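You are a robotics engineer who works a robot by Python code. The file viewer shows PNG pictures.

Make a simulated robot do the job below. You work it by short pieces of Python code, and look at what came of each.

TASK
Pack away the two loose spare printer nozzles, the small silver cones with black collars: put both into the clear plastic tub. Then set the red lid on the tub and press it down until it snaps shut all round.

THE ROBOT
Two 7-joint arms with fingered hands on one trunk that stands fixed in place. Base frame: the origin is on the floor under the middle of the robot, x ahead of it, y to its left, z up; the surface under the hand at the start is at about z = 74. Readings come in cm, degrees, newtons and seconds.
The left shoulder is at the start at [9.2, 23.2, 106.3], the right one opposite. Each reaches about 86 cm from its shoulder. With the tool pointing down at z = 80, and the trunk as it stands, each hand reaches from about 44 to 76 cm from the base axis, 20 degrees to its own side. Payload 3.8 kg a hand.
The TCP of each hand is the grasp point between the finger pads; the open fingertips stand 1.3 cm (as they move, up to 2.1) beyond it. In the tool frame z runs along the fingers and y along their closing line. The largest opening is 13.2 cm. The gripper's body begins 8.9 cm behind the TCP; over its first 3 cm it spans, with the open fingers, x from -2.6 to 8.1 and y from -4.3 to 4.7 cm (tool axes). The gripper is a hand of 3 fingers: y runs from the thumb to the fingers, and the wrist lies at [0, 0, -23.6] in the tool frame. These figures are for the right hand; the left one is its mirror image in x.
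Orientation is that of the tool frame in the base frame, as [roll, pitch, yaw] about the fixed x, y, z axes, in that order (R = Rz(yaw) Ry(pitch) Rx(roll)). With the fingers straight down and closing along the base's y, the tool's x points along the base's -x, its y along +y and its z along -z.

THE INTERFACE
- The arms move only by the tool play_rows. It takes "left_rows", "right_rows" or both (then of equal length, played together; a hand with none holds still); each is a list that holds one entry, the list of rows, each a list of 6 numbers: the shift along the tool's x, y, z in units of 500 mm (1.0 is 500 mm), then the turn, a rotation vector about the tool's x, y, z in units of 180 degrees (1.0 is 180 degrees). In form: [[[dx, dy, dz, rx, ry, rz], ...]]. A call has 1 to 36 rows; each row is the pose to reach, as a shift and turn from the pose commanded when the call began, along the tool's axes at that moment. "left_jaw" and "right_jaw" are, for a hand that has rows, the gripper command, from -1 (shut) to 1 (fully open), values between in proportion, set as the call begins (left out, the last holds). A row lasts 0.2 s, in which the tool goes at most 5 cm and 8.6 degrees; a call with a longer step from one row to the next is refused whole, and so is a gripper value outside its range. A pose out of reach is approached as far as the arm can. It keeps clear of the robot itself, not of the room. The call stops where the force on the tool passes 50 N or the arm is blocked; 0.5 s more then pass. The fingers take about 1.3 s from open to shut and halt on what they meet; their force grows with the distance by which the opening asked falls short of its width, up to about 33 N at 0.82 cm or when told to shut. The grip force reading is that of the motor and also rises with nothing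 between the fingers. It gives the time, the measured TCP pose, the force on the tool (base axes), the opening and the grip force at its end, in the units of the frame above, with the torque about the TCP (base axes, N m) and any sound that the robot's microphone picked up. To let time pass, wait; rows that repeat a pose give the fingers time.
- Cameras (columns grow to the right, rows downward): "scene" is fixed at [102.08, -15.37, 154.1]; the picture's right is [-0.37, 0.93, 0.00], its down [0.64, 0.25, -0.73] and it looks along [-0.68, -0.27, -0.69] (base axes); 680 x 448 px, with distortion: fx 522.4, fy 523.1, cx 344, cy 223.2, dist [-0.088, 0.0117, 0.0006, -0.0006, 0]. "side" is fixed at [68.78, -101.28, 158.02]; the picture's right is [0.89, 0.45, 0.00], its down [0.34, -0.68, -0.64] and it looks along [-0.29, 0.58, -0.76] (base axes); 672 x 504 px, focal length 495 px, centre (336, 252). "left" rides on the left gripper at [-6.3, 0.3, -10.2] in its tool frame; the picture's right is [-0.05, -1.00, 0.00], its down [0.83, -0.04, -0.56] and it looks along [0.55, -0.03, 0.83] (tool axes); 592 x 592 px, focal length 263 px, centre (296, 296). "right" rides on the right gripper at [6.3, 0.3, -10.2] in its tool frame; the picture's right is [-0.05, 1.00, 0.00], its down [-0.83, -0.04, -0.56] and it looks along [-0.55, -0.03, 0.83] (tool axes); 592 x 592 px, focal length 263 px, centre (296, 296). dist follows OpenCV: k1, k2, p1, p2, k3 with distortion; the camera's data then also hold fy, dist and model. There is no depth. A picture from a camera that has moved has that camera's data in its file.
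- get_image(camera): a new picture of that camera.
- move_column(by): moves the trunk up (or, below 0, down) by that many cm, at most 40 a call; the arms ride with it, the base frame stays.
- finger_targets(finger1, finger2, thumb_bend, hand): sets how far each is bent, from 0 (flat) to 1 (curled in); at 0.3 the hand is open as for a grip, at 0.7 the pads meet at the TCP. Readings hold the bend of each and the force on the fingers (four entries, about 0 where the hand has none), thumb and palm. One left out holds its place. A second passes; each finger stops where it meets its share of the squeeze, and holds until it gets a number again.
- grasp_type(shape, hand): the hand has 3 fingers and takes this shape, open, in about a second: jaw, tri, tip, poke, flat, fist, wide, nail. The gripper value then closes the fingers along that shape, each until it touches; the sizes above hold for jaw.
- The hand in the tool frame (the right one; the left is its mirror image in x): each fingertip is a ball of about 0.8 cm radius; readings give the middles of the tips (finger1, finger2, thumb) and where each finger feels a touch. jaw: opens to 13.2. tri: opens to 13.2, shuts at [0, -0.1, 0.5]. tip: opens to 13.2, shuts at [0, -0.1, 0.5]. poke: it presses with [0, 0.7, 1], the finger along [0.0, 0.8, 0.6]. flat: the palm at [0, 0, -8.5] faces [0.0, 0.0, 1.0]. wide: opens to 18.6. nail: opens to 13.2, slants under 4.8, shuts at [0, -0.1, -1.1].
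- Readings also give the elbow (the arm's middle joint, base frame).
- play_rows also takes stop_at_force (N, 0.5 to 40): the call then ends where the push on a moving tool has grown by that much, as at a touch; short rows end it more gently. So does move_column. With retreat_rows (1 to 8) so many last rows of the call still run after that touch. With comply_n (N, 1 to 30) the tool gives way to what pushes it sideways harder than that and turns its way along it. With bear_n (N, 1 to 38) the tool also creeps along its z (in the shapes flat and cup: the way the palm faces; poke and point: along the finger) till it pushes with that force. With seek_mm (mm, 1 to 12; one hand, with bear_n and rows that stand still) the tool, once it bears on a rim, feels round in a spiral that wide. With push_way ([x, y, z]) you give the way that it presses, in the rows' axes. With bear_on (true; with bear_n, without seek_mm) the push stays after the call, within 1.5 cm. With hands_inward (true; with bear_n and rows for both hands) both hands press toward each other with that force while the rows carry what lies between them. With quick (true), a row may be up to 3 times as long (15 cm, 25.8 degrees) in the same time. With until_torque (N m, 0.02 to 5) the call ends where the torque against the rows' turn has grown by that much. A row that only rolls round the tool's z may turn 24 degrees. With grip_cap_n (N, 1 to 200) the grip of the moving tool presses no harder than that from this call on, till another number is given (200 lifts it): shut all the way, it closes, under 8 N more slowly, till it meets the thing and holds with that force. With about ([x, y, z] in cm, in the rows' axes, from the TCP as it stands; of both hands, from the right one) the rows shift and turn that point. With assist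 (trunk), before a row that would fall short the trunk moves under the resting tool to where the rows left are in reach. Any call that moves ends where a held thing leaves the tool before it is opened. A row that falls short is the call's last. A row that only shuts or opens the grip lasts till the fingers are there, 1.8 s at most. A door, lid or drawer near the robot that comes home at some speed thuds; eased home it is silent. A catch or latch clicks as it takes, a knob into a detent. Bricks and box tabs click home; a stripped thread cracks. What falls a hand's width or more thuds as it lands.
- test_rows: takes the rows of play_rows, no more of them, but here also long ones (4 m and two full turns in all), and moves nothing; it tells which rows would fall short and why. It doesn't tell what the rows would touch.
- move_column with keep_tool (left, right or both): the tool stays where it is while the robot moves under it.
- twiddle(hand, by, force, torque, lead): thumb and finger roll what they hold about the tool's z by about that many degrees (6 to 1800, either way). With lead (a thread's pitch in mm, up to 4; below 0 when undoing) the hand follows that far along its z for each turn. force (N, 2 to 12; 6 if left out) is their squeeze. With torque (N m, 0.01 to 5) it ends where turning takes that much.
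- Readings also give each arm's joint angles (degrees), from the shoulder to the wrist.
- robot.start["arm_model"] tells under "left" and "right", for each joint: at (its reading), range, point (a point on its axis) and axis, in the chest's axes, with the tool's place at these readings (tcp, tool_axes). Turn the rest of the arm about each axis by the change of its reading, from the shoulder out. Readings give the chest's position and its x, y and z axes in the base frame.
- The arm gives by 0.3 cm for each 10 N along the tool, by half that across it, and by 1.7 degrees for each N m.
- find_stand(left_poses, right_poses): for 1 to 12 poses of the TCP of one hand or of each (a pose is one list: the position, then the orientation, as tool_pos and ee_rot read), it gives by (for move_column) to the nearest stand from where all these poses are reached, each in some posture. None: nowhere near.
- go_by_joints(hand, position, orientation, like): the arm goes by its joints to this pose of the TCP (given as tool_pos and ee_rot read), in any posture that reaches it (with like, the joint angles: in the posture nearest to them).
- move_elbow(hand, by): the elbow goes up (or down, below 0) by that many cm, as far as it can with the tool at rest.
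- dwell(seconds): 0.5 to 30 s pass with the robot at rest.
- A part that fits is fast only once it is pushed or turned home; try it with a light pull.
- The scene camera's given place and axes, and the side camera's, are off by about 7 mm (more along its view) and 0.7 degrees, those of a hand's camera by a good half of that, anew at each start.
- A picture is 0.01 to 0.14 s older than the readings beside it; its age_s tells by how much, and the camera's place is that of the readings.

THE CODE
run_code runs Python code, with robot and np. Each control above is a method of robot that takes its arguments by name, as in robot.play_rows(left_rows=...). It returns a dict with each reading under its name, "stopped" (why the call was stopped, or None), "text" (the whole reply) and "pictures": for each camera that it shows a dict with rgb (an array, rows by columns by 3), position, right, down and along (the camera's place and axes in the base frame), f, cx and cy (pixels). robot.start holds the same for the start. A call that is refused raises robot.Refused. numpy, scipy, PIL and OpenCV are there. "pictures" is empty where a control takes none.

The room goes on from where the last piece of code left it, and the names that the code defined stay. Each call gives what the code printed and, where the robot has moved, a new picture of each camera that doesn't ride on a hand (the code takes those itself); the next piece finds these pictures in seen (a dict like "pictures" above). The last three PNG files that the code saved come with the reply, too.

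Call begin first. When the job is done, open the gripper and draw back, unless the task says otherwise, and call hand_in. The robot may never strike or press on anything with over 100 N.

Request:
begin()

```text
The code runs in /workdir/runs/start0.
t: 0.0
left_tool_pos: [37.11, -3.07, 103.6]
left_ee_rot: [-179.9, 0.0, 180.0]
left_wrist_force: [0.5, -0.3, 0.2]
left_moment: [0.0, 0.03, 0.0]
left_width: 13.2
left_grip_force: 0.1
left_shape: jaw
left_bend: [0.3, 0.3, 0.3]
left_finger forces: [0.0, 0.0, 0.1, 0.0, 0.0, 0.1]
left_fingertips: [[-1.21, 7.44, 0.48], [1.2, 7.4, 0.45], [0.0, -7.46, 0.38]]
left_joint angles: [138.6, 39.9, -63.4, 102.0, -63.5, 102.5, 8.6]
left_elbow: [38.8, 25.62, 119.64]
right_tool_pos: [35.94, -49.09, 111.89]
right_ee_rot: [179.9, 0.1, 180.0]
right_wrist_force: [0.2, -0.2, -0.7]
right_moment: [-0.01, -0.02, -0.01]
right_width: 13.19
right_grip_force: 0.0
right_shape: jaw
right_bend: [0.3, 0.3, 0.3]
right_finger forces: [0.0, 0.0, 0.0, 0.1, 0.0, 0.0]
right_fingertips: [[1.22, 7.51, 0.46], [-1.25, 7.35, 0.56], [-0.01, -7.47, 0.41]]
right_joint angles: [50.3, 145.8, -21.5, 87.2, -39.6, 98.3, 84.8]
right_elbow: [7.46, -44.55, 128.84]
trunk travel left (down, up): [-35.0, 13.2]
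chest position: [4.64, -0.01, 104.82]
chest axes: [[0.874, -0.0004, -0.4859], [0.0004, 1.0, 0.0], [0.4859, -0.0002, 0.874]]
at 0 s; pictures: scene, side
```

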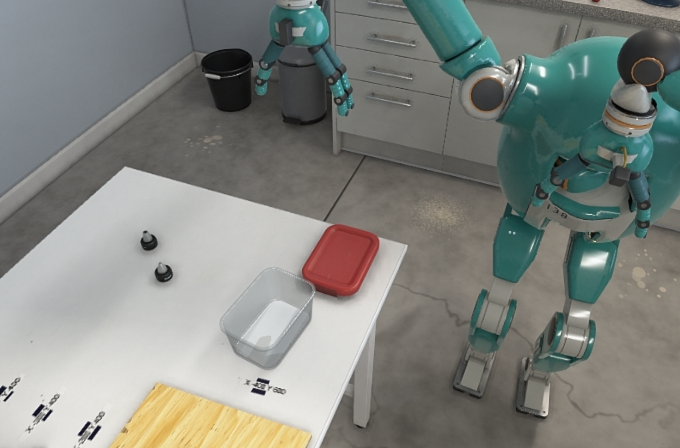

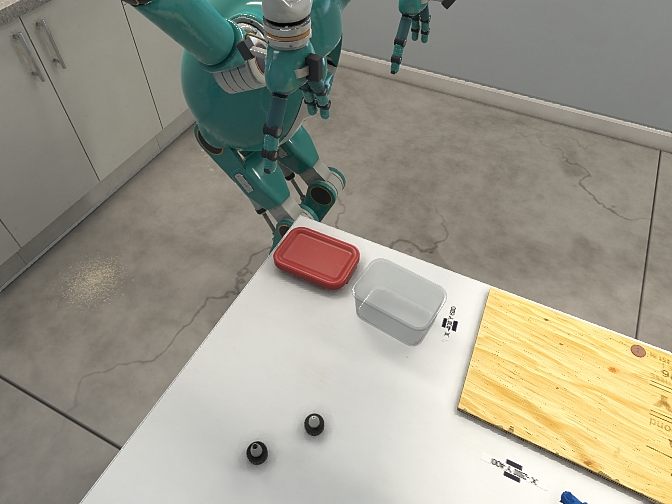

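```python
import cv2, os
from PIL import Image
print(robot.start.keys())
print({k:(v if k!='rgb' else v.shape) for k,v in robot.start['pictures']['scene'].items()})
print({k:(v if k!='rgb' else v.shape) for k,v in robot.start['pictures']['side'].items()})
print(robot.start['arm_model'])
r=robot.get_image(camera='right'); print(r.keys()); 
P=r['pictures']; print({k:(v if k!='rgb' else v.shape) for k,v in P['right'].items()})
Image.fromarray(P['right']['rgb']).save('r.png')
l=robot.get_image(camera='left')
Image.fromarray(l['pictures']['left']['rgb']).save('l.png')
```

```text
dict_keys(['stopped', 'text', 't', 'left_tool_pos', 'left_ee_rot', 'left_wrist_force', 'left_moment', 'left_width', 'left_grip_force', 'left_shape', 'left_bend', 'left_finger forces', 'left_fingertips', 'left_joint angles', 'left_elbow', 'right_tool_pos', 'right_ee_rot', 'right_wrist_force', 'right_moment', 'right_width', 'right_grip_force', 'right_shape', 'right_bend', 'right_finger forces', 'right_fingertips', 'right_joint angles', 'right_elbow', 'trunk travel left (down, up)', 'chest position', 'chest axes', 'pictures', 'arm_model'])
{'position': array([102.08, -15.37, 154.1 ]), 'right': array([-0.3682,  0.9298,  0.    ]), 'down': array([ 0.6393,  0.2531, -0.7261]), 'along': array([-0.6751, -0.2673, -0.6876]), 'f': 522.4, 'cx': 344.0, 'cy': 223.2, 'fy': 523.1, 'dist': array([-0.088 ,  0.0117,  0.0006, -0.0006,  0.    ]), 'model': 'radial', 'age_s': 0.118, 'rgb': (448, 680, 3)}
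{'position': array([  68.78, -101.28,  158.02]), 'right': array([0.894 , 0.4481, 0.    ]), 'down': array([ 0.3425, -0.6832, -0.6449]), 'along': array([-0.289 ,  0.5765, -0.7643]), 'f': 495.4, 'cx': 336.0, 'cy': 252.0, 'age_s': 0.106, 'rgb': (504, 672, 3)}
{'left': {'at': [138.61, 39.89, -63.35, 101.98, -63.46, 102.49, 8.61], 'range': [[-66.0, 170.0], [-23.0, 147.0], [-147.0, 147.0], [2.0, 144.0], [-164.0, 164.0], [-115.0, 115.0], [-172.0, 172.0]], 'point': [[2.0, 17.39, 0.0], [3.35, 23.24, 3.41], [9.25, 24.82, 10.91], [22.69, 25.71, 29.25], [22.17, 16.41, 32.81], [17.47, -3.12, 35.24], [20.14, -3.13, 30.43]], 'axis': [[0.0, -0.9553, -0.2955], [-0.7503, -0.1954, 0.6316], [-0.6099, -0.1642, -0.7753], [0.785, -0.259, -0.5627], [0.2327, 0.9652, -0.1197], [0.8644, -0.1488, 0.4803], [-0.4855, 0.0015, 0.8742]], 'slides': [False, False, False, False, False, False, False], 'tcp': [28.94, -3.15, 14.57], 'tool_axes': [[-0.8742, -0.001, -0.4855], [-0.0002, 1.0, -0.0018], [0.4855, -0.0015, -0.8742]]}, 'right': {'at': [50.32, 145.82, -21.46, 87.19, -39.62, 98.32, 84.79], 'range': [[-66.0, 170.0], [-23.0, 147.0], [-147.0, 147.0], [2.0, 144.0], [-164.0, 164.0], [-115.0, 115.0], [-172.0, 172.0]], 'point': [[2.0, -17.39, 0.0], [3.57, -24.07, 0.7], [-1.08, -30.15, 6.62], [-9.51, -44.52, 22.13], [-3.53, -47.23, 29.63], [12.46, -49.08, 41.91], [15.14, -49.08, 37.11]], 'axis': [[0.0, -0.9553, 0.2955], [-0.6386, -0.2274, -0.7352], [-0.4804, -0.6285, 0.6117], [-0.3259, 0.7754, 0.5408], [0.7897, -0.0912, 0.6066], [0.0804, 0.9958, 0.045], [0.4875, 0.0001, -0.8731]], 'slides': [False, False, False, False, False, False, False], 'tcp': [23.98, -49.08, 21.27], 'tool_axes': [[-0.8731, 0.0014, -0.4875], [0.0012, 1.0, 0.0008], [0.4875, 0.0001, -0.8731]]}}
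dict_keys(['stopped', 'text', 'taken', 'pictures'])
{'position': array([ 29.64, -48.72, 122.11]), 'right': array([5.340e-02, 9.986e-01, 3.000e-04]), 'down': array([ 0.8294, -0.0446,  0.5568]), 'along': array([ 0.556 , -0.0294, -0.8306]), 'f': 262.7, 'cx': 296.0, 'cy': 296.0, 'age_s': 0.117, 'rgb': (592, 592, 3)}
at 0 s; pictures: r.png, l.png
```

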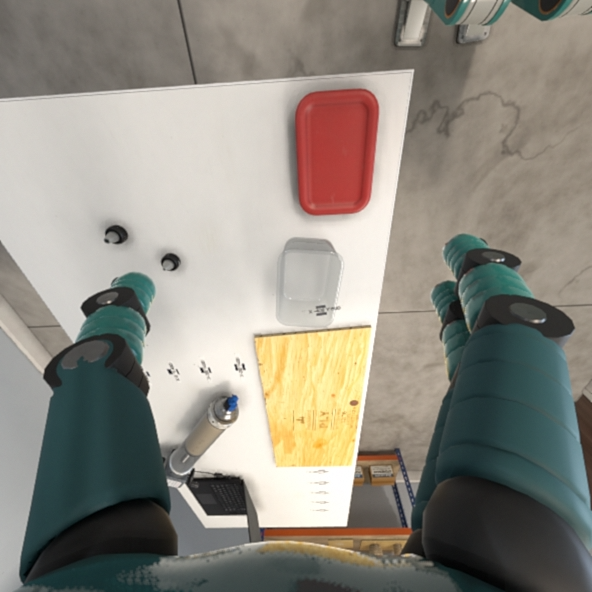

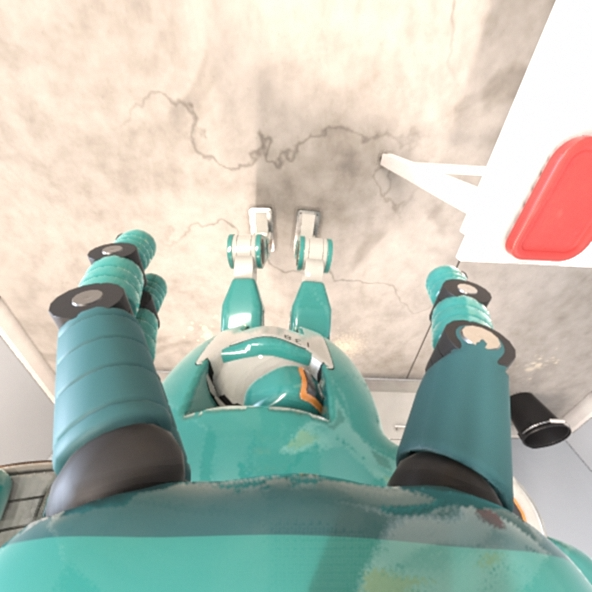

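```python
from scipy.spatial.transform import Rotation as Rot
def ray(c,u,v):
    if 'dist' in c and c.get('dist') is not None:
        K=np.array([[c['f'],0,c['cx']],[0,c.get('fy',c['f']),c['cy']],[0,0,1.]])
        x,y=cv2.undistortPoints(np.array([[[u,v]]],float),K,np.array(c['dist'],float))[0,0]
    else:
        x=(u-c['cx'])/c['f']; y=(v-c['cy'])/c['f']
    d=np.array(c['along'])+x*np.array(c['right'])+y*np.array(c['down'])
    return np.array(c['position'],float), d/np.linalg.norm(d)
def onz(c,u,v,z):
    o,d=ray(c,u,v); return o+d*(z-o[2])/d[2]
def tri(obs):
    A=np.zeros((3,3));b=np.zeros(3);rs=[]
    for c,u,v in obs:
        o,d=ray(c,u,v);M=np.eye(3)-np.outer(d,d);A+=M;b+=M@o;rs.append((o,M))
    p=np.linalg.solve(A,b)
    return p,[round(float(np.linalg.norm(M@(p-o))),2) for o,M in rs]
def proj(c,p):
    q=np.array(p,float)-c['position']
    x=q@c['right']/(q@c['along']);y=q@c['down']/(q@c['along'])
    if 'dist' in c:
        k1,k2,p1,p2,k3=c['dist'];r2=x*x+y*y;g=1+k1*r2+k2*r2*r2+k3*r2**3
        x,y=x*g+2*p1*x*y+p2*(r2+2*x*x),y*g+p1*(r2+2*y*y)+2*p2*x*y
    return np.array([c['cx']+c['f']*x,c['cy']+c.get('fy',c['f'])*y])
def crop(c,x0,y0,x1,y1,s,name,grid=20,marks=None):
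    im=c['rgb'][y0:y1,x0:x1]
    im=cv2.resize(im,None,fx=s,fy=s,interpolation=cv2.INTER_CUBIC).copy()
    if grid:
        for x in range((x0//grid+1)*grid,x1,grid):
            X=int((x-x0+.5)*s);cv2.line(im,(X,0),(X,8),(255,0,0),1);cv2.putText(im,str(x),(X-12,20),0,.38,(255,0,0),1)
        for y in range((y0//grid+1)*grid,y1,grid):
            Y=int((y-y0+.5)*s);cv2.line(im,(0,Y),(8,Y),(255,0,0),1);cv2.putText(im,str(y),(10,Y+4),0,.38,(255,0,0),1)
    if marks is not None:
        for m in marks:
            cv2.circle(im,(int((m[0]-x0+.5)*s),int((m[1]-y0+.5)*s)),2,(0,0,255),-1)
    Image.fromarray(im).save(name)
S0=robot.start['pictures']['scene'];D0=robot.start['pictures']['side'];R0=P['right']
crop(S0,120,200,420,400,4,'a.png')
crop(D0,220,200,480,480,4,'b.png')
crop(R0,80,60,430,350,3,'c.png')
print(tri([(S0,146,233),(D0,255,446),(R0,107,241)]))
print(tri([(S0,160,264),(D0,313,417),(R0,164,267)]))
print(tri([(S0,408,245),(D0,302,215),(R0,413,70)]))
```

```text
(array([ 45.38217169, -82.73649142,  78.18522739]), [0.27, 0.23, 0.24])
(array([ 51.29625958, -74.60511945,  77.95962621]), [0.27, 0.25, 0.14])
(array([ 24.68399999, -31.53510072,  73.9339129 ]), [0.24, 0.25, 0.47])
at 0 s; pictures: a.png, b.png, c.png
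```

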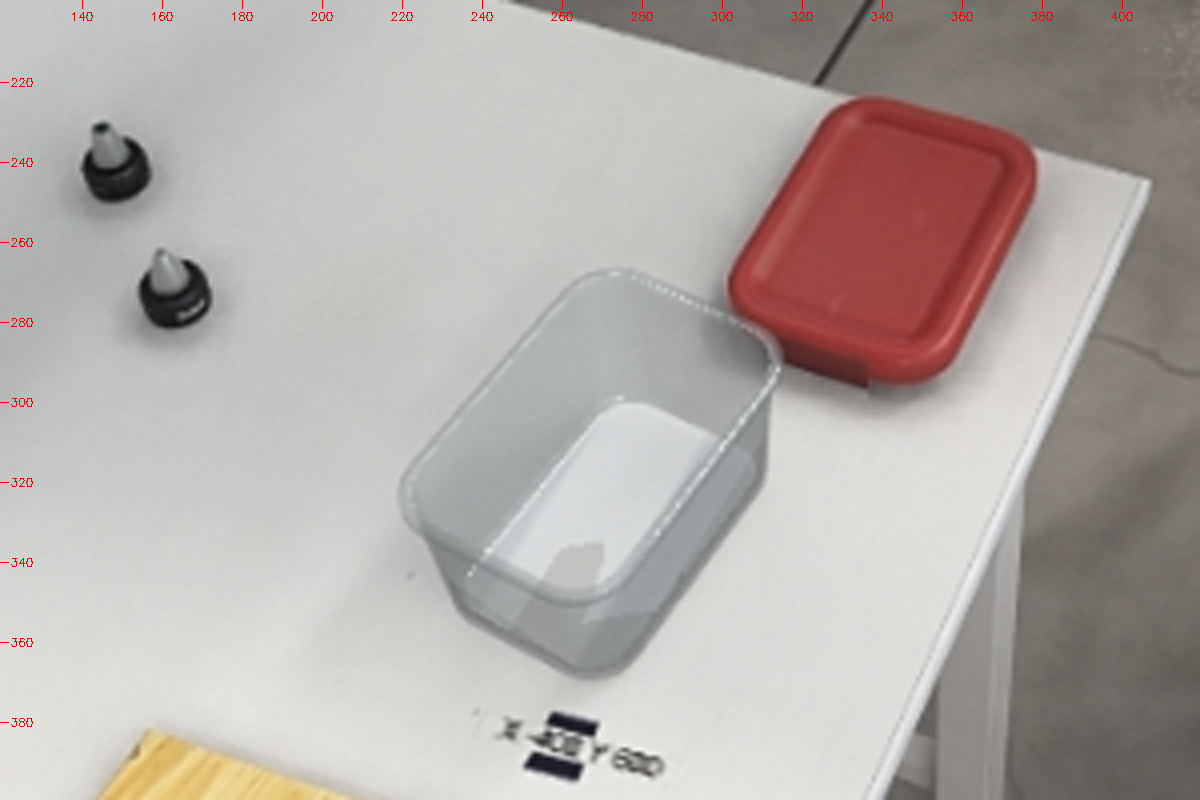

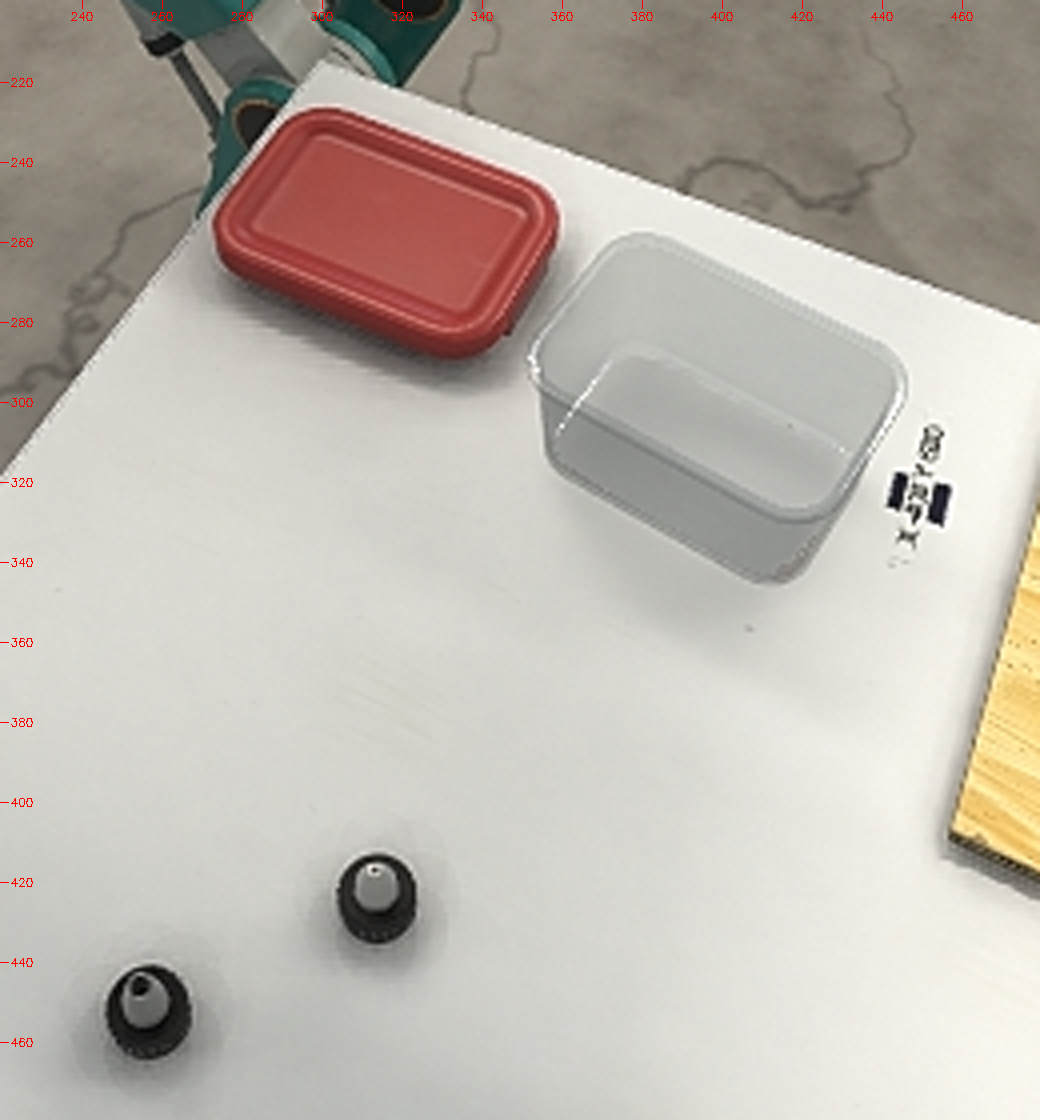

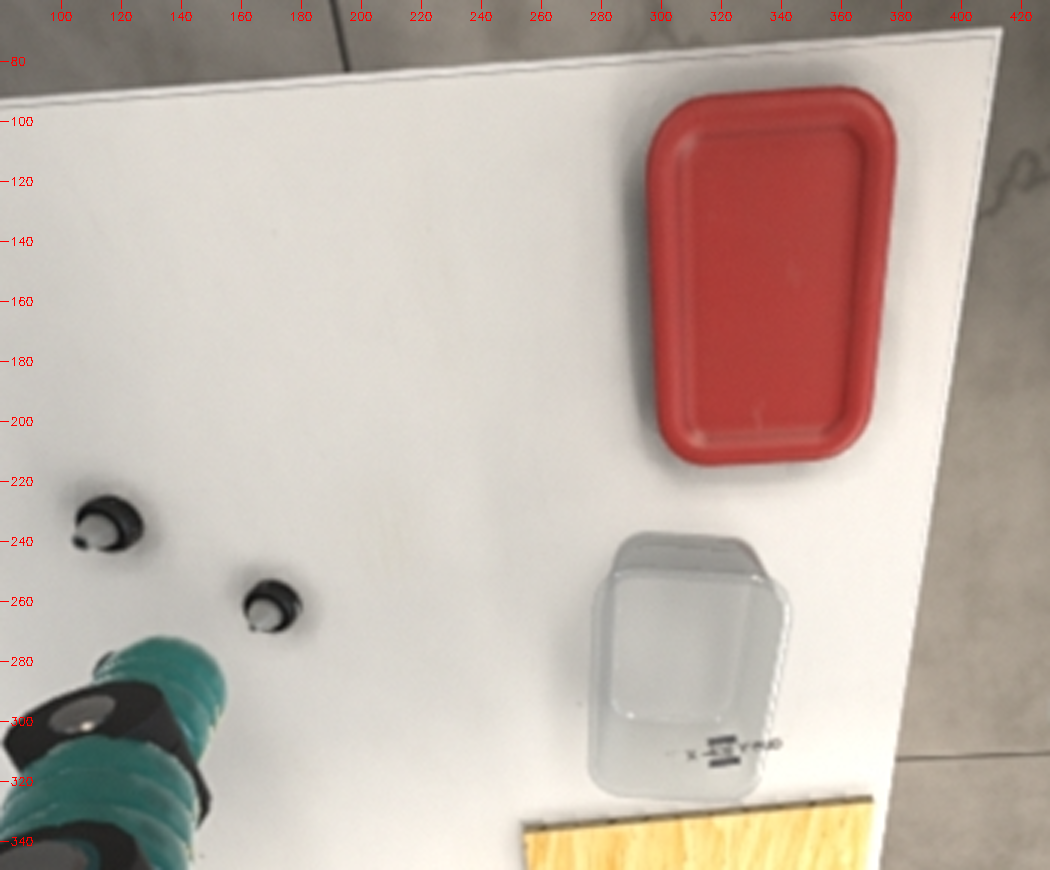

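```python
def redmask(c):
    im=c['rgb'].astype(int)
    return ((im[...,0]>im[...,1]*1.5)&(im[...,0]>im[...,2]*1.5)&(im[...,0]>60)).astype(np.uint8)
def bigcontour(m,seed):
    n,lab=cv2.connectedComponents(m)
    mm=(lab==lab[seed[1],seed[0]]).astype(np.uint8)
    cs,_=cv2.findContours(mm,cv2.RETR_EXTERNAL,cv2.CHAIN_APPROX_NONE)
    return max(cs,key=len)[:,0,:]
for nm,c,seed in (('S',S0,(340,258)),('D',D0,(316,256)),('R',R0,(335,150))):
    ct=bigcontour(redmask(c),seed)
    for z in (75,76,77):
        pts=np.array([onz(c,u,v,z)[:2] for u,v in ct],np.float32)
        print(nm,z,np.round(np.hstack(cv2.minAreaRect(pts)),2))
# tub rim points
def un(pts,x0,y0,s): return [(x0+a/s-.5,y0+b/s-.5) for a,b in pts]
rimS=un([(620,269),(580,280),(500,365),(410,460),(398,495),(420,530),(500,575),(570,603),(620,590),(700,485),(778,385),(775,345),(700,303)],120,200,4)
rimD=un([(645,232),(610,245),(570,295),(530,350),(532,380),(560,402),(680,462),(790,518),(830,512),(870,460),(906,395),(895,355),(780,292),(680,243)],220,200,4)
rimR=un([(620,570),(595,592),(590,680),(590,770),(615,797),(680,800),(740,800),(765,775),(780,690),(790,610),(770,580),(690,572)],80,60,3)
for z in (80,81,82,83):
    for nm,c,ps in (('S',S0,rimS),('D',D0,rimD),('R',R0,rimR)):
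        pts=np.array([onz(c,u,v,z)[:2] for u,v in ps],np.float32)
        print(nm,z,np.round(np.hstack(cv2.minAreaRect(pts)),2))
print(robot.find_stand(right_poses=[[45.4,-82.7,76,180,0,180],[51.3,-74.6,76,180,0,180],[55,-45,80,180,0,180],[35,-41,76,180,0,180]]))
```

```text
S 75 [ 34.41 -42.94  12.55  19.14  89.37]
S 76 [ 35.26 -42.6   12.39  18.9   89.37]
S 77 [ 36.12 -42.25  12.23  18.66  89.37]
D 75 [ 34.15 -41.74  13.21  17.98  89.47]
D 76 [ 34.56 -42.46  13.05  17.77  89.47]
D 77 [ 34.98 -43.17  12.89  17.55  89.47]
R 75 [ 35.16 -42.75  17.56  12.39   0.08]
R 76 [ 35.04 -42.87  17.18  12.13   0.08]
R 77 [ 34.93 -43.    16.81  11.86   0.08]
S 80 [ 54.11 -48.74  11.83  16.65  80.77]
D 80 [ 54.7  -45.81  11.67  16.71  84.76]
R 80 [ 56.98 -47.95  12.02  17.11  83.69]
S 81 [ 54.76 -48.29  11.67  16.42  80.77]
D 81 [ 54.88 -46.52  11.52  16.49  84.76]
R 81 [ 56.33 -47.97  11.73  16.7   83.69]
S 82 [ 55.41 -47.84  11.51  16.2   80.77]
D 82 [ 55.06 -47.24  11.37  16.28  84.76]
R 82 [ 55.68 -47.99  11.44  16.3   83.69]
S 83 [ 56.06 -47.39  11.35  15.97  80.77]
D 83 [ 55.24 -47.95  11.22  16.06  84.76]
R 83 [ 55.03 -48.    11.16  15.89  83.69]
{'stopped': None, 'text': 'by: None', 'by': None, 'pictures': {}}
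at 0 s; pictures: scene, side
```

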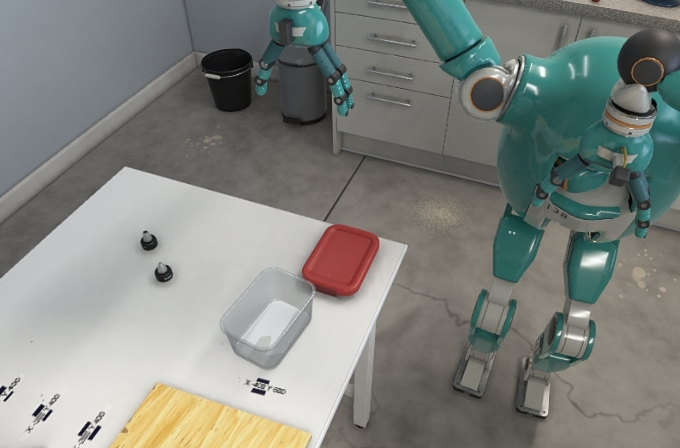

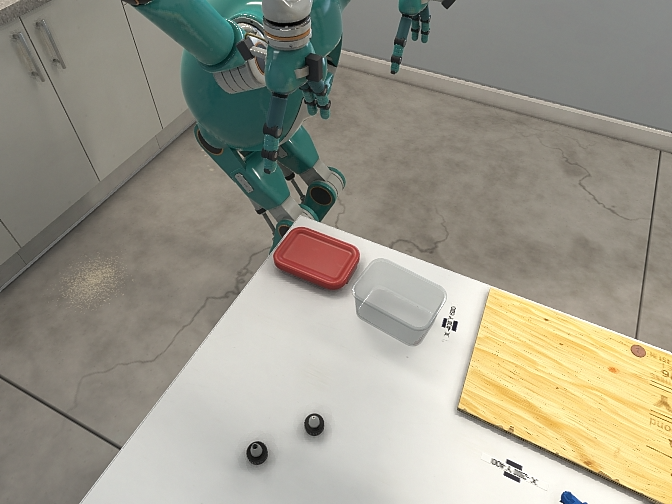

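```python
def Rm(e): return Rot.from_euler('xyz',e,degrees=True).as_matrix()
def eul(R): return Rot.from_matrix(R).as_euler('xyz',degrees=True)
def Rz(a): return Rot.from_euler('z',a,degrees=True).as_matrix()
def Ry(a): return Rot.from_euler('y',a,degrees=True).as_matrix()
def Rx(a): return Rot.from_euler('x',a,degrees=True).as_matrix()
RD=Rm([180,0,180])
def ori(yaw,tilt=0): # tilt: fingers lean outward along heading yaw
    return Rz(yaw)@Ry(-tilt)@RD
print(ori(-58,30)[:,2])
N1=np.array([45.4,-82.7,75.5]);N2=np.array([51.3,-74.6,75.5])
for nm,p in (('N1',N1),('N2',N2)):
    for t in (0,10,20,30,40):
        print(nm,t,robot.find_stand(right_poses=[list(p)+list(eul(ori(-55,t)))])['text'])
for p in ([55.4,-47.8,80],[55.4,-47.8,86],[35,-42.8,75.5]):
    print(p,robot.find_stand(right_poses=[p+list(eul(ori(-6,0)))])['text'])
for p in ([55.4,-47.8,86],[50,-47,84]):
  for t in (0,20,40):
    print('left',p,t,robot.find_stand(left_poses=[p+list(eul(ori(-55,t)))])['text'])
```

```text
[ 0.26495963 -0.42402405 -0.8660254 ]
N1 0 by: None
N1 10 by: None
N1 20 by: None
N1 30 by: -10.0
N1 40 by: -10.0
N2 0 by: None
N2 10 by: None
N2 20 by: -10.0
N2 30 by: -10.0
N2 40 by: -10.0
[55.4, -47.8, 80] by: 0.0
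[55.4, -47.8, 86] by: 0.0
[35, -42.8, 75.5] by: 0.0
left [55.4, -47.8, 86] 0 by: None
left [55.4, -47.8, 86] 20 by: None
left [55.4, -47.8, 86] 40 by: None
left [50, -47, 84] 0 by: None
left [50, -47, 84] 20 by: None
left [50, -47, 84] 40 by: None
at 0 s; pictures: scene, side
```

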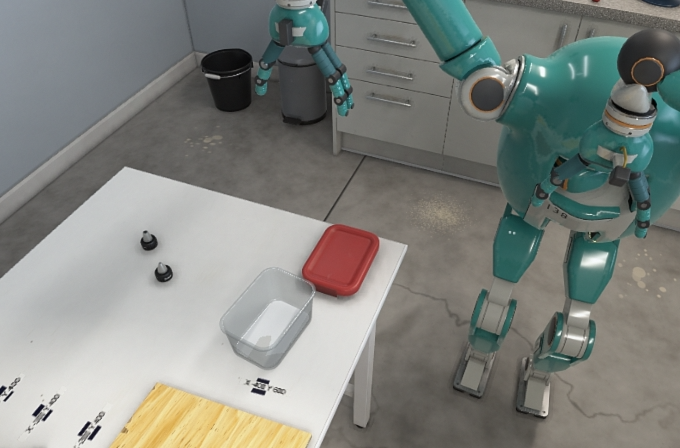

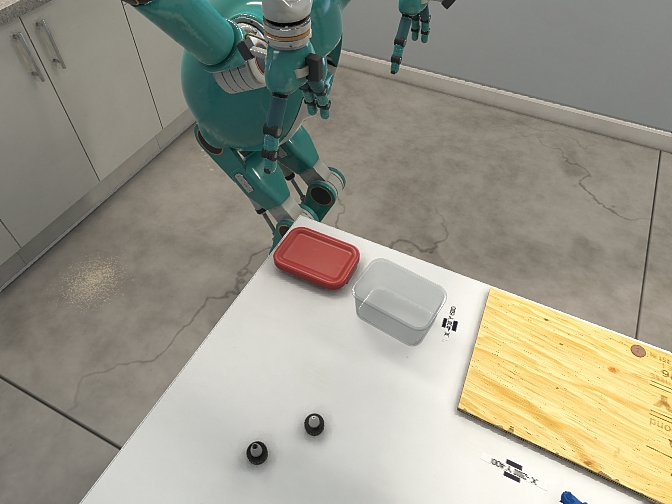

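```python
last=robot.start
def upd(r):
    global last
    if 'right_tool_pos' in r: last=r
    return r
def pose(): return np.array(last['right_tool_pos'],float),Rm(last['right_ee_rot'])
def show(r=None):
    r=r or last
    print({k.replace('right_',''):r[k] for k in ('t','stopped','right_tool_pos','right_ee_rot','right_wrist_force','right_moment','right_width','right_grip_force','right_finger forces','right_joint angles','right_elbow') if k in r})
    for ln in r['text'].split('\n'):
        if not ln.startswith(('left_','right_','t:','chest','trunk')): print('  >',ln)
def mkrows(p,R=None,step=3.0,ang=6.0,n=None):
    p0,R0_=pose()
    if R is None: R=R0_
    d=R0_.T@(np.array(p,float)-p0); w=Rot.from_matrix(R0_.T@R).as_rotvec(degrees=True)
    if n is None: n=max(1,int(np.ceil(max(np.linalg.norm(d)/step,np.linalg.norm(w)/ang))))
    return [list(d*(i+1)/n/50)+list(w*(i+1)/n/180) for i in range(n)]
def go(p,R=None,step=3.0,ang=6.0,hold=0,quiet=False,**kw):
    rows=mkrows(p,R,step,ang)
    rows=rows+[rows[-1]]*hold
    assert len(rows)<=36,len(rows)
    r=upd(robot.play_rows(right_rows=[[list(map(float,x)) for x in rows]],**kw))
    if not quiet: show(r)
    return r
def test(p,R=None,n=10):
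    rows=mkrows(p,R,n=n)
    print(robot.test_rows(right_rows=[[list(map(float,x)) for x in rows]])['text'])
def jaw(w,n=1,**kw):
    r=upd(robot.play_rows(right_rows=[[[0.]*6]*n],right_jaw=float(np.clip(w/13.2*2-1,-1,1)),**kw));show(r);return r
def cam(name='right',fn=None):
    c=robot.get_image(camera=name)['pictures'][name]
    if fn: Image.fromarray(c['rgb']).save(fn)
    return c
r=upd(robot.move_column(by=-10)); print(r['text'])
test([49,-71,88],ori(-55,25))
test([51.3,-74.6,75.5],ori(-55,25))
test([45.4,-82.7,75.5],ori(-55,30))
test([45.4,-82.7,75.5],ori(-55,35))
```

```text
t: 2.4
left_tool_pos: [37.0, -3.19, 93.56]
left_ee_rot: [-179.9, 0.0, -179.9]
left_wrist_force: [-0.1, -0.3, -0.4]
left_moment: [0.0, -0.02, -0.02]
left_width: 13.2
left_grip_force: 0.1
left_shape: jaw
left_bend: [0.3, 0.3, 0.3]
left_finger forces: [0.1, 0.0, 0.0, 0.0, 0.0, 0.1]
left_fingertips: [[-1.21, 7.44, 0.48], [1.2, 7.4, 0.45], [0.0, -7.46, 0.38]]
left_joint angles: [136.8, 36.0, -53.0, 105.1, -68.2, 110.9, 16.5]
left_elbow: [42.01, 24.14, 105.36]
right_tool_pos: [35.98, -49.02, 101.76]
right_ee_rot: [-180.0, 0.2, 180.0]
right_wrist_force: [-0.6, -1.1, -0.3]
right_moment: [-0.02, -0.02, 0.0]
right_width: 13.19
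right_grip_force: 0.1
right_shape: jaw
right_bend: [0.3, 0.3, 0.3]
right_finger forces: [0.1, 0.1, 0.1, 0.0, 0.0, 0.0]
right_fingertips: [[1.22, 7.51, 0.46], [-1.25, 7.35, 0.56], [-0.01, -7.47, 0.41]]
right_joint angles: [64.2, 146.9, -26.5, 91.3, -41.6, 99.1, 86.4]
right_elbow: [7.07, -45.25, 118.68]
trunk travel left (down, up): [-25.0, 23.2]
chest position: [6.37, 0.02, 95.58]
chest axes: [[0.8164, 0.0, -0.5775], [0.0, 1.0, 0.0], [0.5775, 0.0, 0.8164]]
every row is in reach
right fingertips at the last pose, as now bent (base frame): [[54.5, -66.1, 87.1], [55.7, -67.9, 88.1], [42.9, -75.5, 87.7]]
every row is in reach
right fingertips at the last pose, as now bent (base frame): [[56.8, -69.7, 74.6], [58.0, -71.5, 75.6], [45.1, -79.1, 75.2]]
every row is in reach
right fingertips at the last pose, as now bent (base frame): [[50.9, -77.9, 74.5], [52.1, -79.6, 75.7], [39.3, -87.2, 75.2]]
every row is in reach
right fingertips at the last pose, as now bent (base frame): [[51.0, -78.0, 74.5], [52.1, -79.6, 75.8], [39.3, -87.2, 75.3]]
at 2 s; pictures: scene, side
```

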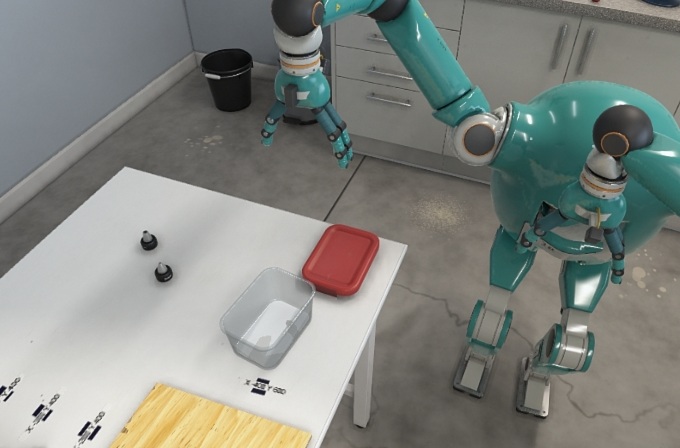

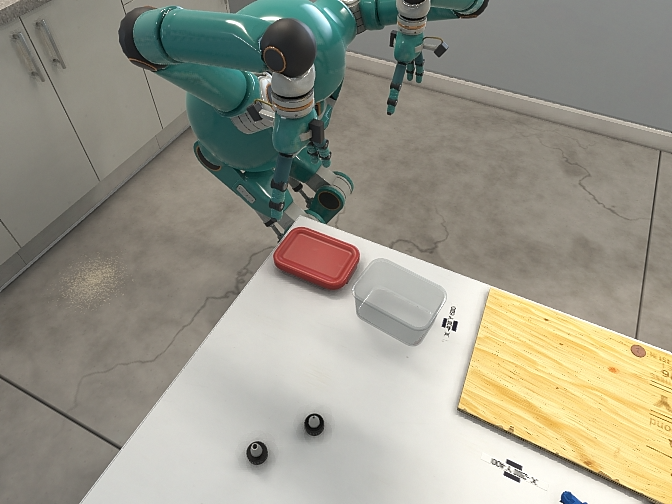

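```python
R1=cam('right','r1.png')
go([52,-47.5,95],ori(-6,0))
R2=cam('right','r2.png')
go([61,-48.5,93],ori(-6,-10))
R3=cam('right','r3.png')
```

```text
{'t': 4.0, 'stopped': None, 'tool_pos': [52.02, -47.67, 95.11], 'ee_rot': [-179.9, 0.1, 174.0], 'wrist_force': [-0.1, -0.6, -0.8], 'moment': [-0.03, -0.03, 0.02], 'width': 13.19, 'grip_force': 0.1, 'finger forces': [0.0, 0.1, 0.1, 0.0, 0.1, 0.0], 'joint angles': [10.7, 139.4, 15.8, 65.7, -44.8, 93.3, 94.1], 'elbow': [22.51, -44.51, 115.21]}
  > right joints allow a turn about the tool's z of: [80.0, -270.0]
{'t': 5.2, 'stopped': None, 'tool_pos': [56.81, -48.23, 94.01], 'ee_rot': [-180.0, -5.5, 174.0], 'wrist_force': [-0.2, 0.0, 0.3], 'moment': [0.0, 0.01, 0.01], 'width': 13.19, 'grip_force': 0.1, 'finger forces': [0.0, 0.0, 0.0, 0.0, 0.0, 0.0], 'joint angles': [-24.6, 146.9, 51.5, 32.0, -54.8, 107.8, 85.3], 'elbow': [31.19, -40.82, 109.14]}
  > right hand out of reach, approached as far as the arm can: row 3 (row 3: joint 2 at its end (1 is at the shoulder); short by 2.0 cm and 2.0 degrees)
  > right joints allow a turn about the tool's z of: [80.0, -260.0]
at 5 s; pictures: scene, side, r1.png, r2.png, r3.png
```

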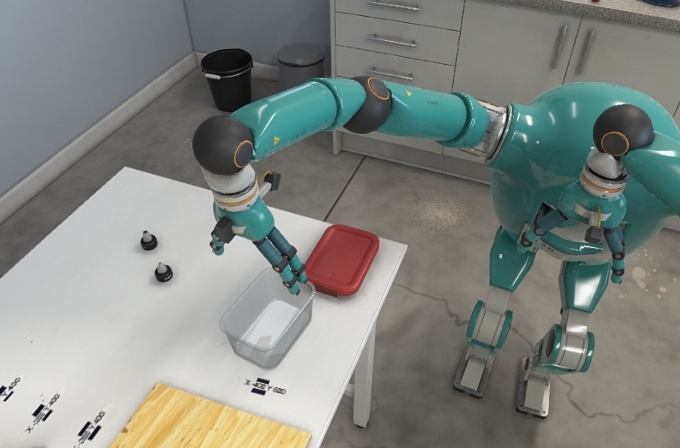

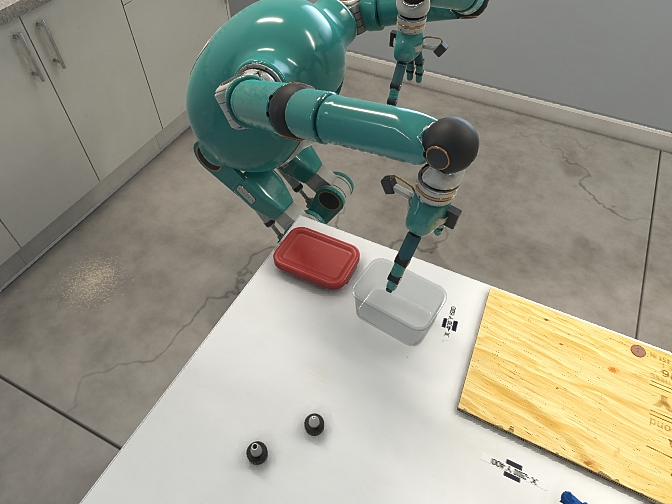

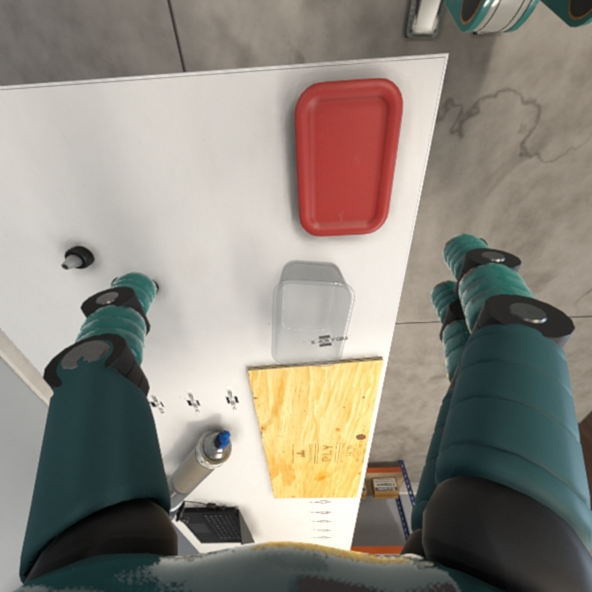

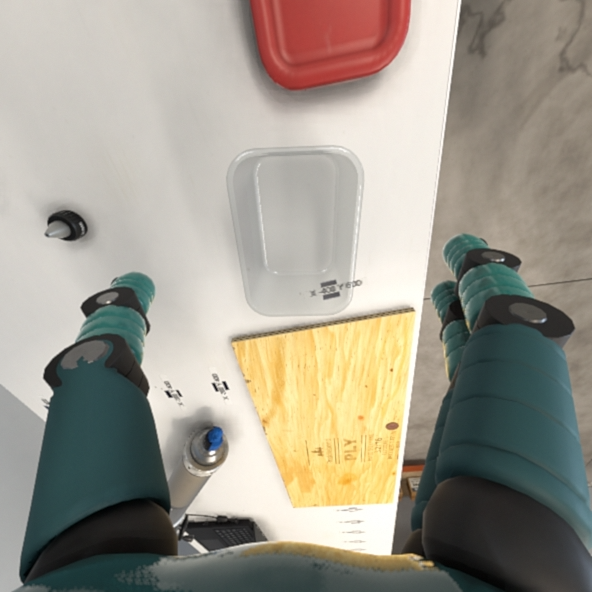

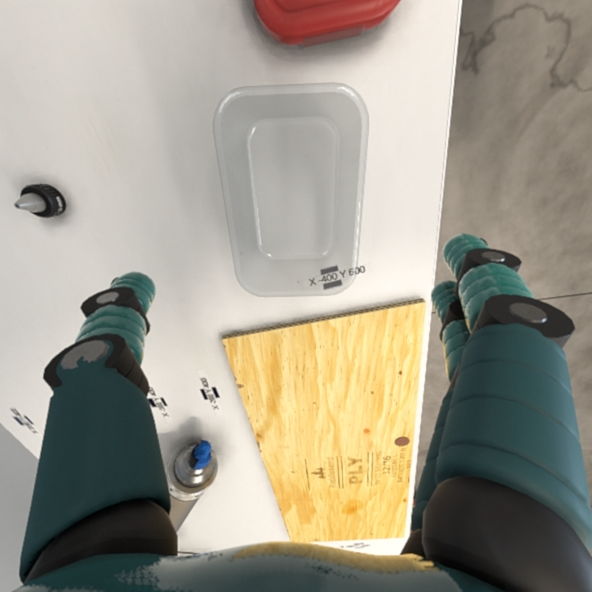

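```python
crop(R3,200,0,420,310,4,'a.png')
crop(R2,200,0,430,330,4,'b.png')
crop(R1,260,60,430,380,4,'c.png')
```

```text
at 5 s; pictures: a.png, b.png, c.png
```

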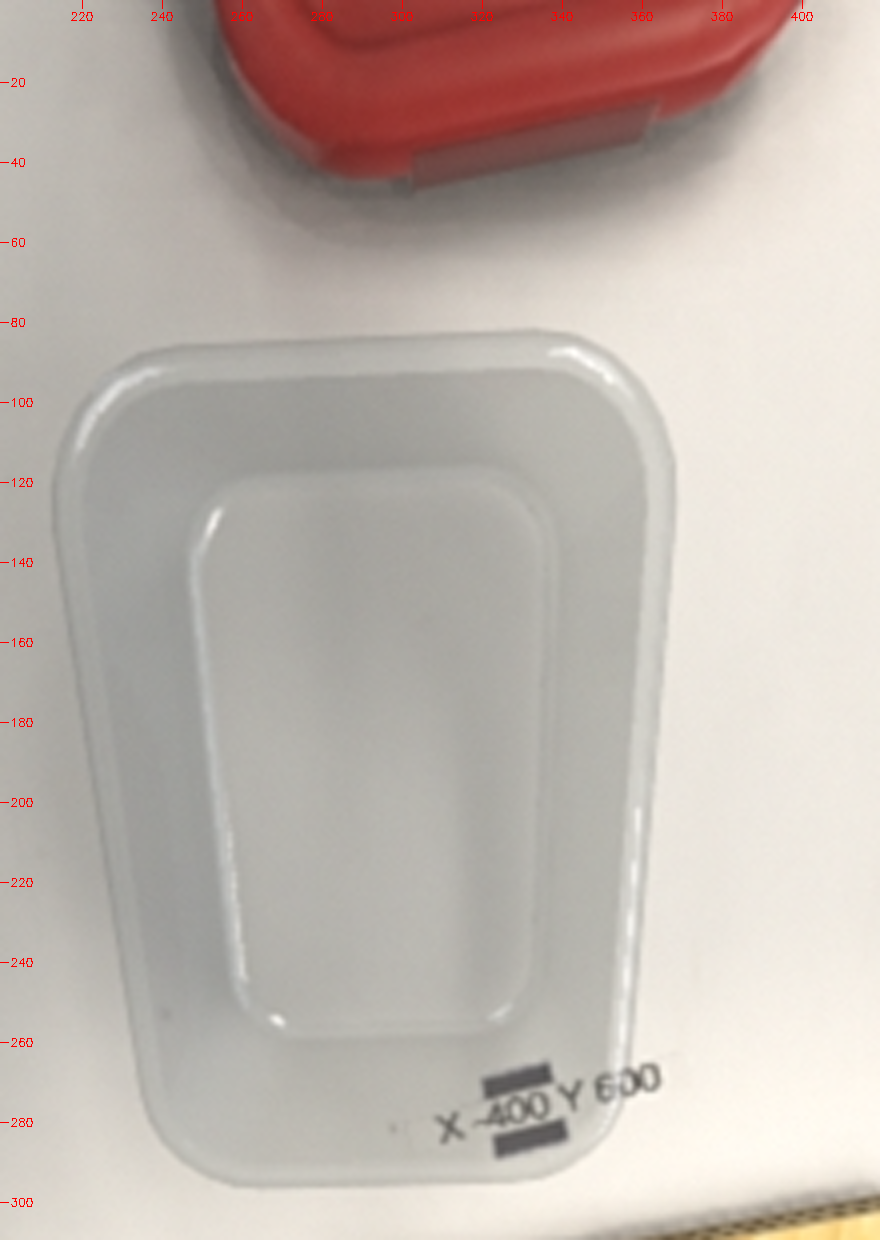

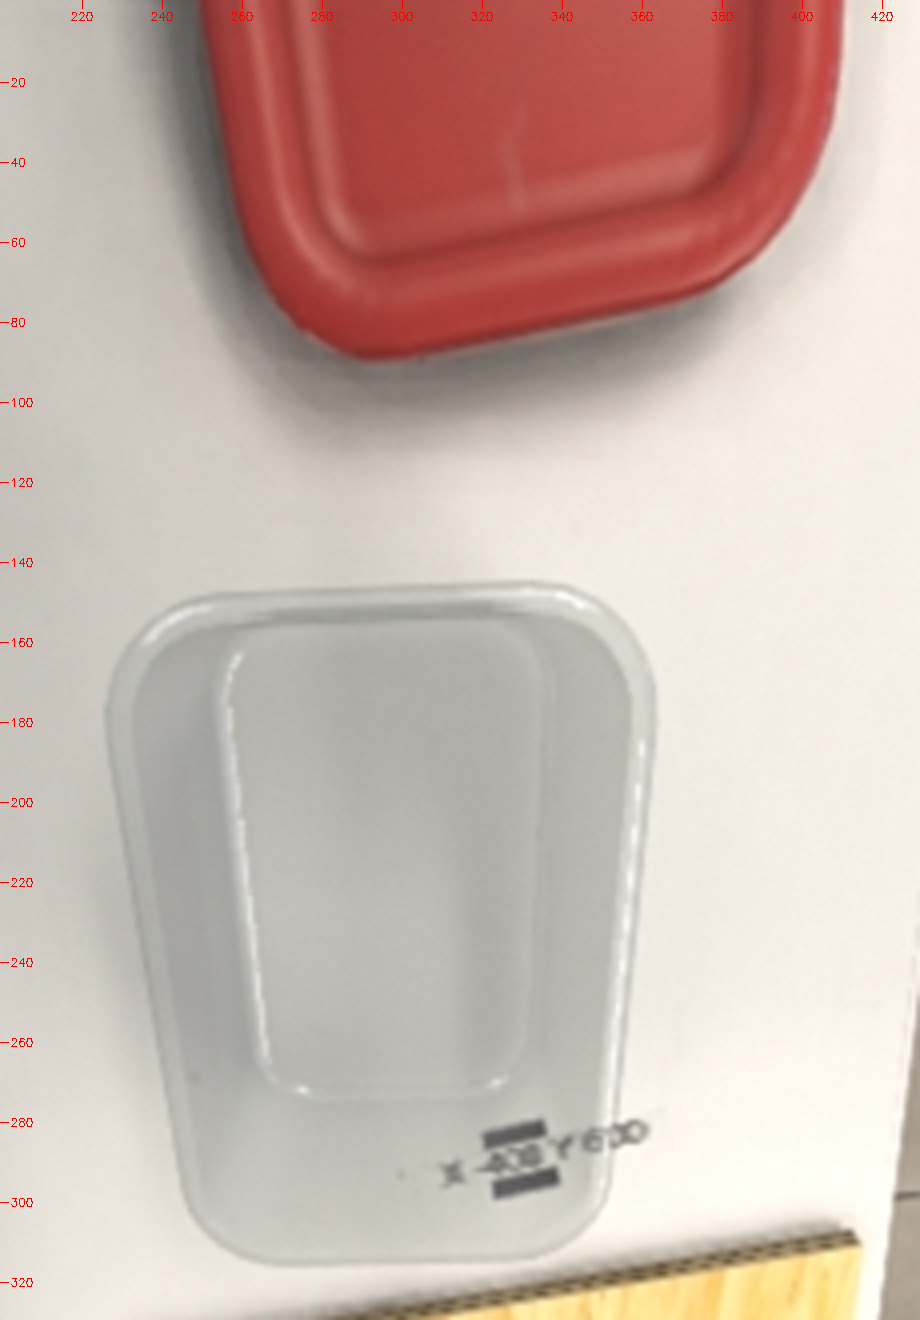

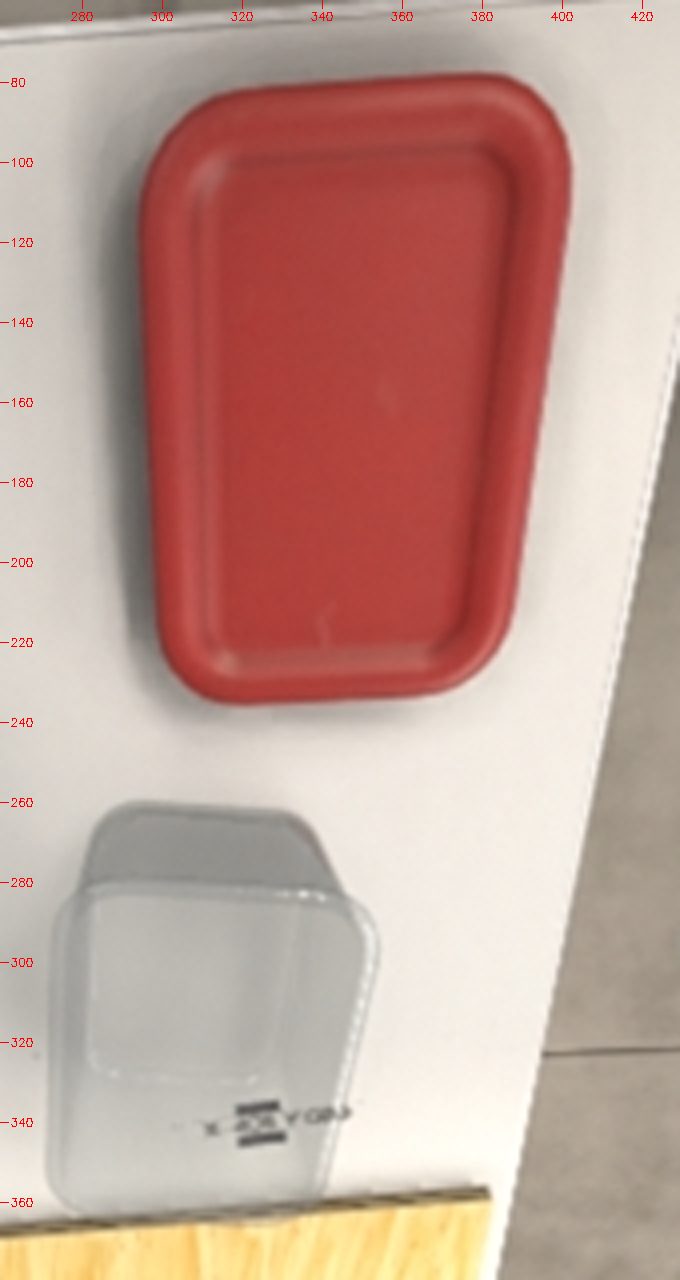

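```python
from scipy.optimize import least_squares
def sdf(p,cx,cy,yaw,L,W,r):
    c,s=np.cos(np.radians(yaw)),np.sin(np.radians(yaw))
    x=(p[:,0]-cx)*c+(p[:,1]-cy)*s; y=-(p[:,0]-cx)*s+(p[:,1]-cy)*c
    qx=abs(x)-L/2+r;qy=abs(y)-W/2+r
    return np.hypot(np.maximum(qx,0),np.maximum(qy,0))+np.minimum(np.maximum(qx,qy),0)-r
def rays(c,ps):
    return np.array(c['position'],float),np.array([ray(c,u,v)[1] for u,v in ps])
def fitrr(views,x0):
    rs=[rays(c,ps) for c,ps in views]
    def f(x):
        return np.concatenate([sdf(o+d*((x[6]-o[2])/d[:,2])[:,None],*x[:6]) for o,d in rs])
    s=least_squares(f,x0,loss='soft_l1',f_scale=.1); return s.x,np.std(s.fun)
rim3=un([(180,345),(350,337),(540,329),(625,362),(676,470),(662,700),(645,930),(628,1100),(590,1160),(520,1182),(390,1186),(255,1188),(180,1162),(142,1100),(115,930),(80,700),(52,500),(85,395)],200,0,4)
rim2=un([(220,593),(380,586),(540,581),(615,608),(656,700),(640,900),(622,1080),(608,1200),(575,1243),(520,1260),(400,1263),(280,1265),(220,1247),(186,1200),(160,1060),(130,880),(105,720),(135,630)],200,0,4)
rim1=un([(110,882),(220,885),(320,891),(365,910),(379,945),(360,1040),(340,1130),(47,1170),(48,1060),(52,940),(70,900)],260,60,4)
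print(fitrr([(R3,rim3),(R2,rim2),(R1,rim1),(R0,rimR)],[55.4,-47.8,-6,16.2,11.4,2.5,82.3]))
print(fitrr([(R3,rim3),(R2,rim2)],[55.4,-47.8,-6,16.2,11.4,2.5,82.3]))
print(fitrr([(R3,rim3),(R2,rim2),(S0,rimS),(D0,rimD)],[55.4,-47.8,-6,16.2,11.4,2.5,82.3]))
go([47,-69,89],ori(-55,22),right_jaw=0.0)
R4=cam('right','r4.png')
```

```text
(array([ 55.34024357, -48.12999159,  -6.63000779,  16.21001252,
        11.20768209,   2.48272439,  82.50339633]), np.float64(0.0934605416777659))
(array([ 55.20308033, -48.12529807,  -6.99384592,  15.84223774,
        10.98082261,   2.43958408,  82.97625819]), np.float64(0.08352052655716968))
(array([ 55.33047994, -48.02403143,  -6.93532229,  16.14467649,
        11.21703769,   2.53841196,  82.58911681]), np.float64(0.24531842592453826))
{'t': 7.6, 'stopped': None, 'tool_pos': [46.83, -68.65, 88.87], 'ee_rot': [179.8, 21.9, 124.6], 'wrist_force': [-0.7, -0.5, 0.1], 'moment': [0.0, 0.0, -0.01], 'width': 6.52, 'grip_force': 0.0, 'finger forces': [0.0, 0.0, 0.0, 0.0, 0.0, 0.1], 'joint angles': [0.3, 101.0, 54.1, 74.9, -102.0, 95.0, 135.3], 'elbow': [14.47, -55.27, 100.37]}
  > right joints allow a turn about the tool's z of: [30.0, -300.0]
at 8 s; pictures: scene, side, r4.png
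```

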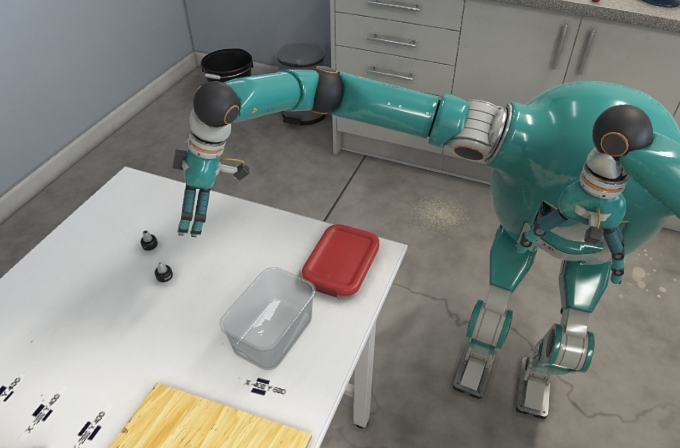

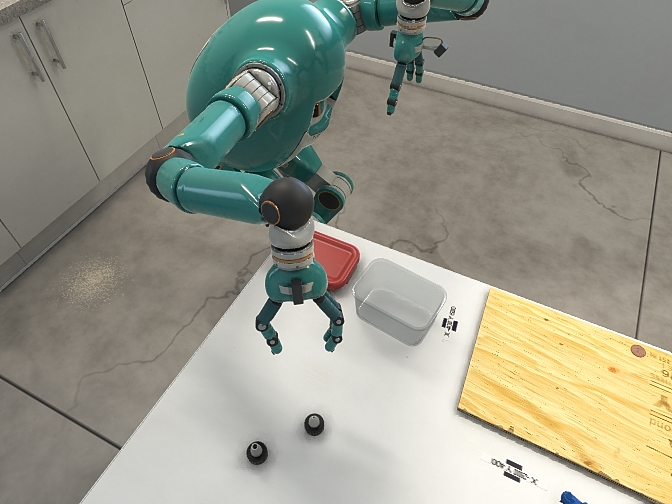

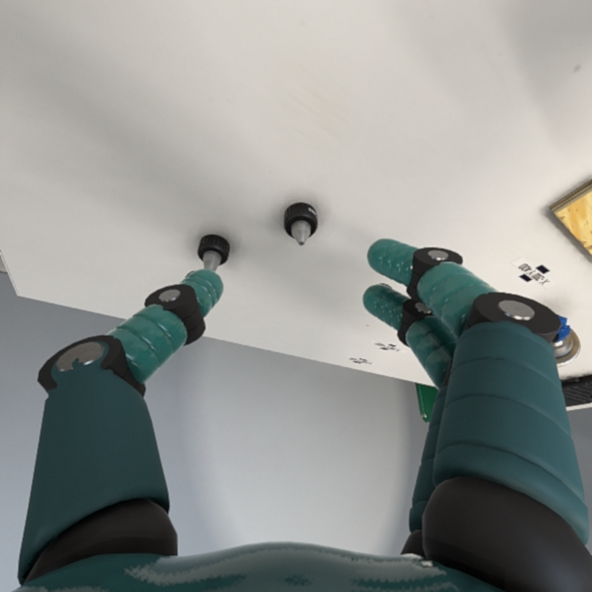

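```python
print(last['right_fingertips'])
go([50.6,-73.6,81.5],ori(-55,21))
R5=cam('right','r5.png')
crop(R5,140,170,420,400,4,'a.png')
crop(R4,180,180,340,290,6,'b.png')
```

```text
[[1.25, 3.98, 0.49], [-1.16, 4.12, 0.45], [-0.01, -4.2, 0.43]]
{'t': 8.9, 'stopped': None, 'tool_pos': [50.6, -73.85, 81.54], 'ee_rot': [-180.0, 20.9, 125.2], 'wrist_force': [0.8, -0.6, -0.2], 'moment': [-0.01, -0.03, 0.03], 'width': 6.54, 'grip_force': 0.1, 'finger forces': [0.1, 0.0, 0.1, 0.0, 0.1, 0.0], 'joint angles': [-13.0, 116.3, 30.1, 54.2, -73.2, 67.7, 124.3], 'elbow': [19.43, -52.76, 104.68]}
  > right joints allow a turn about the tool's z of: [40.0, -290.0]
at 9 s; pictures: scene, side, r5.png, a.png, b.png
```

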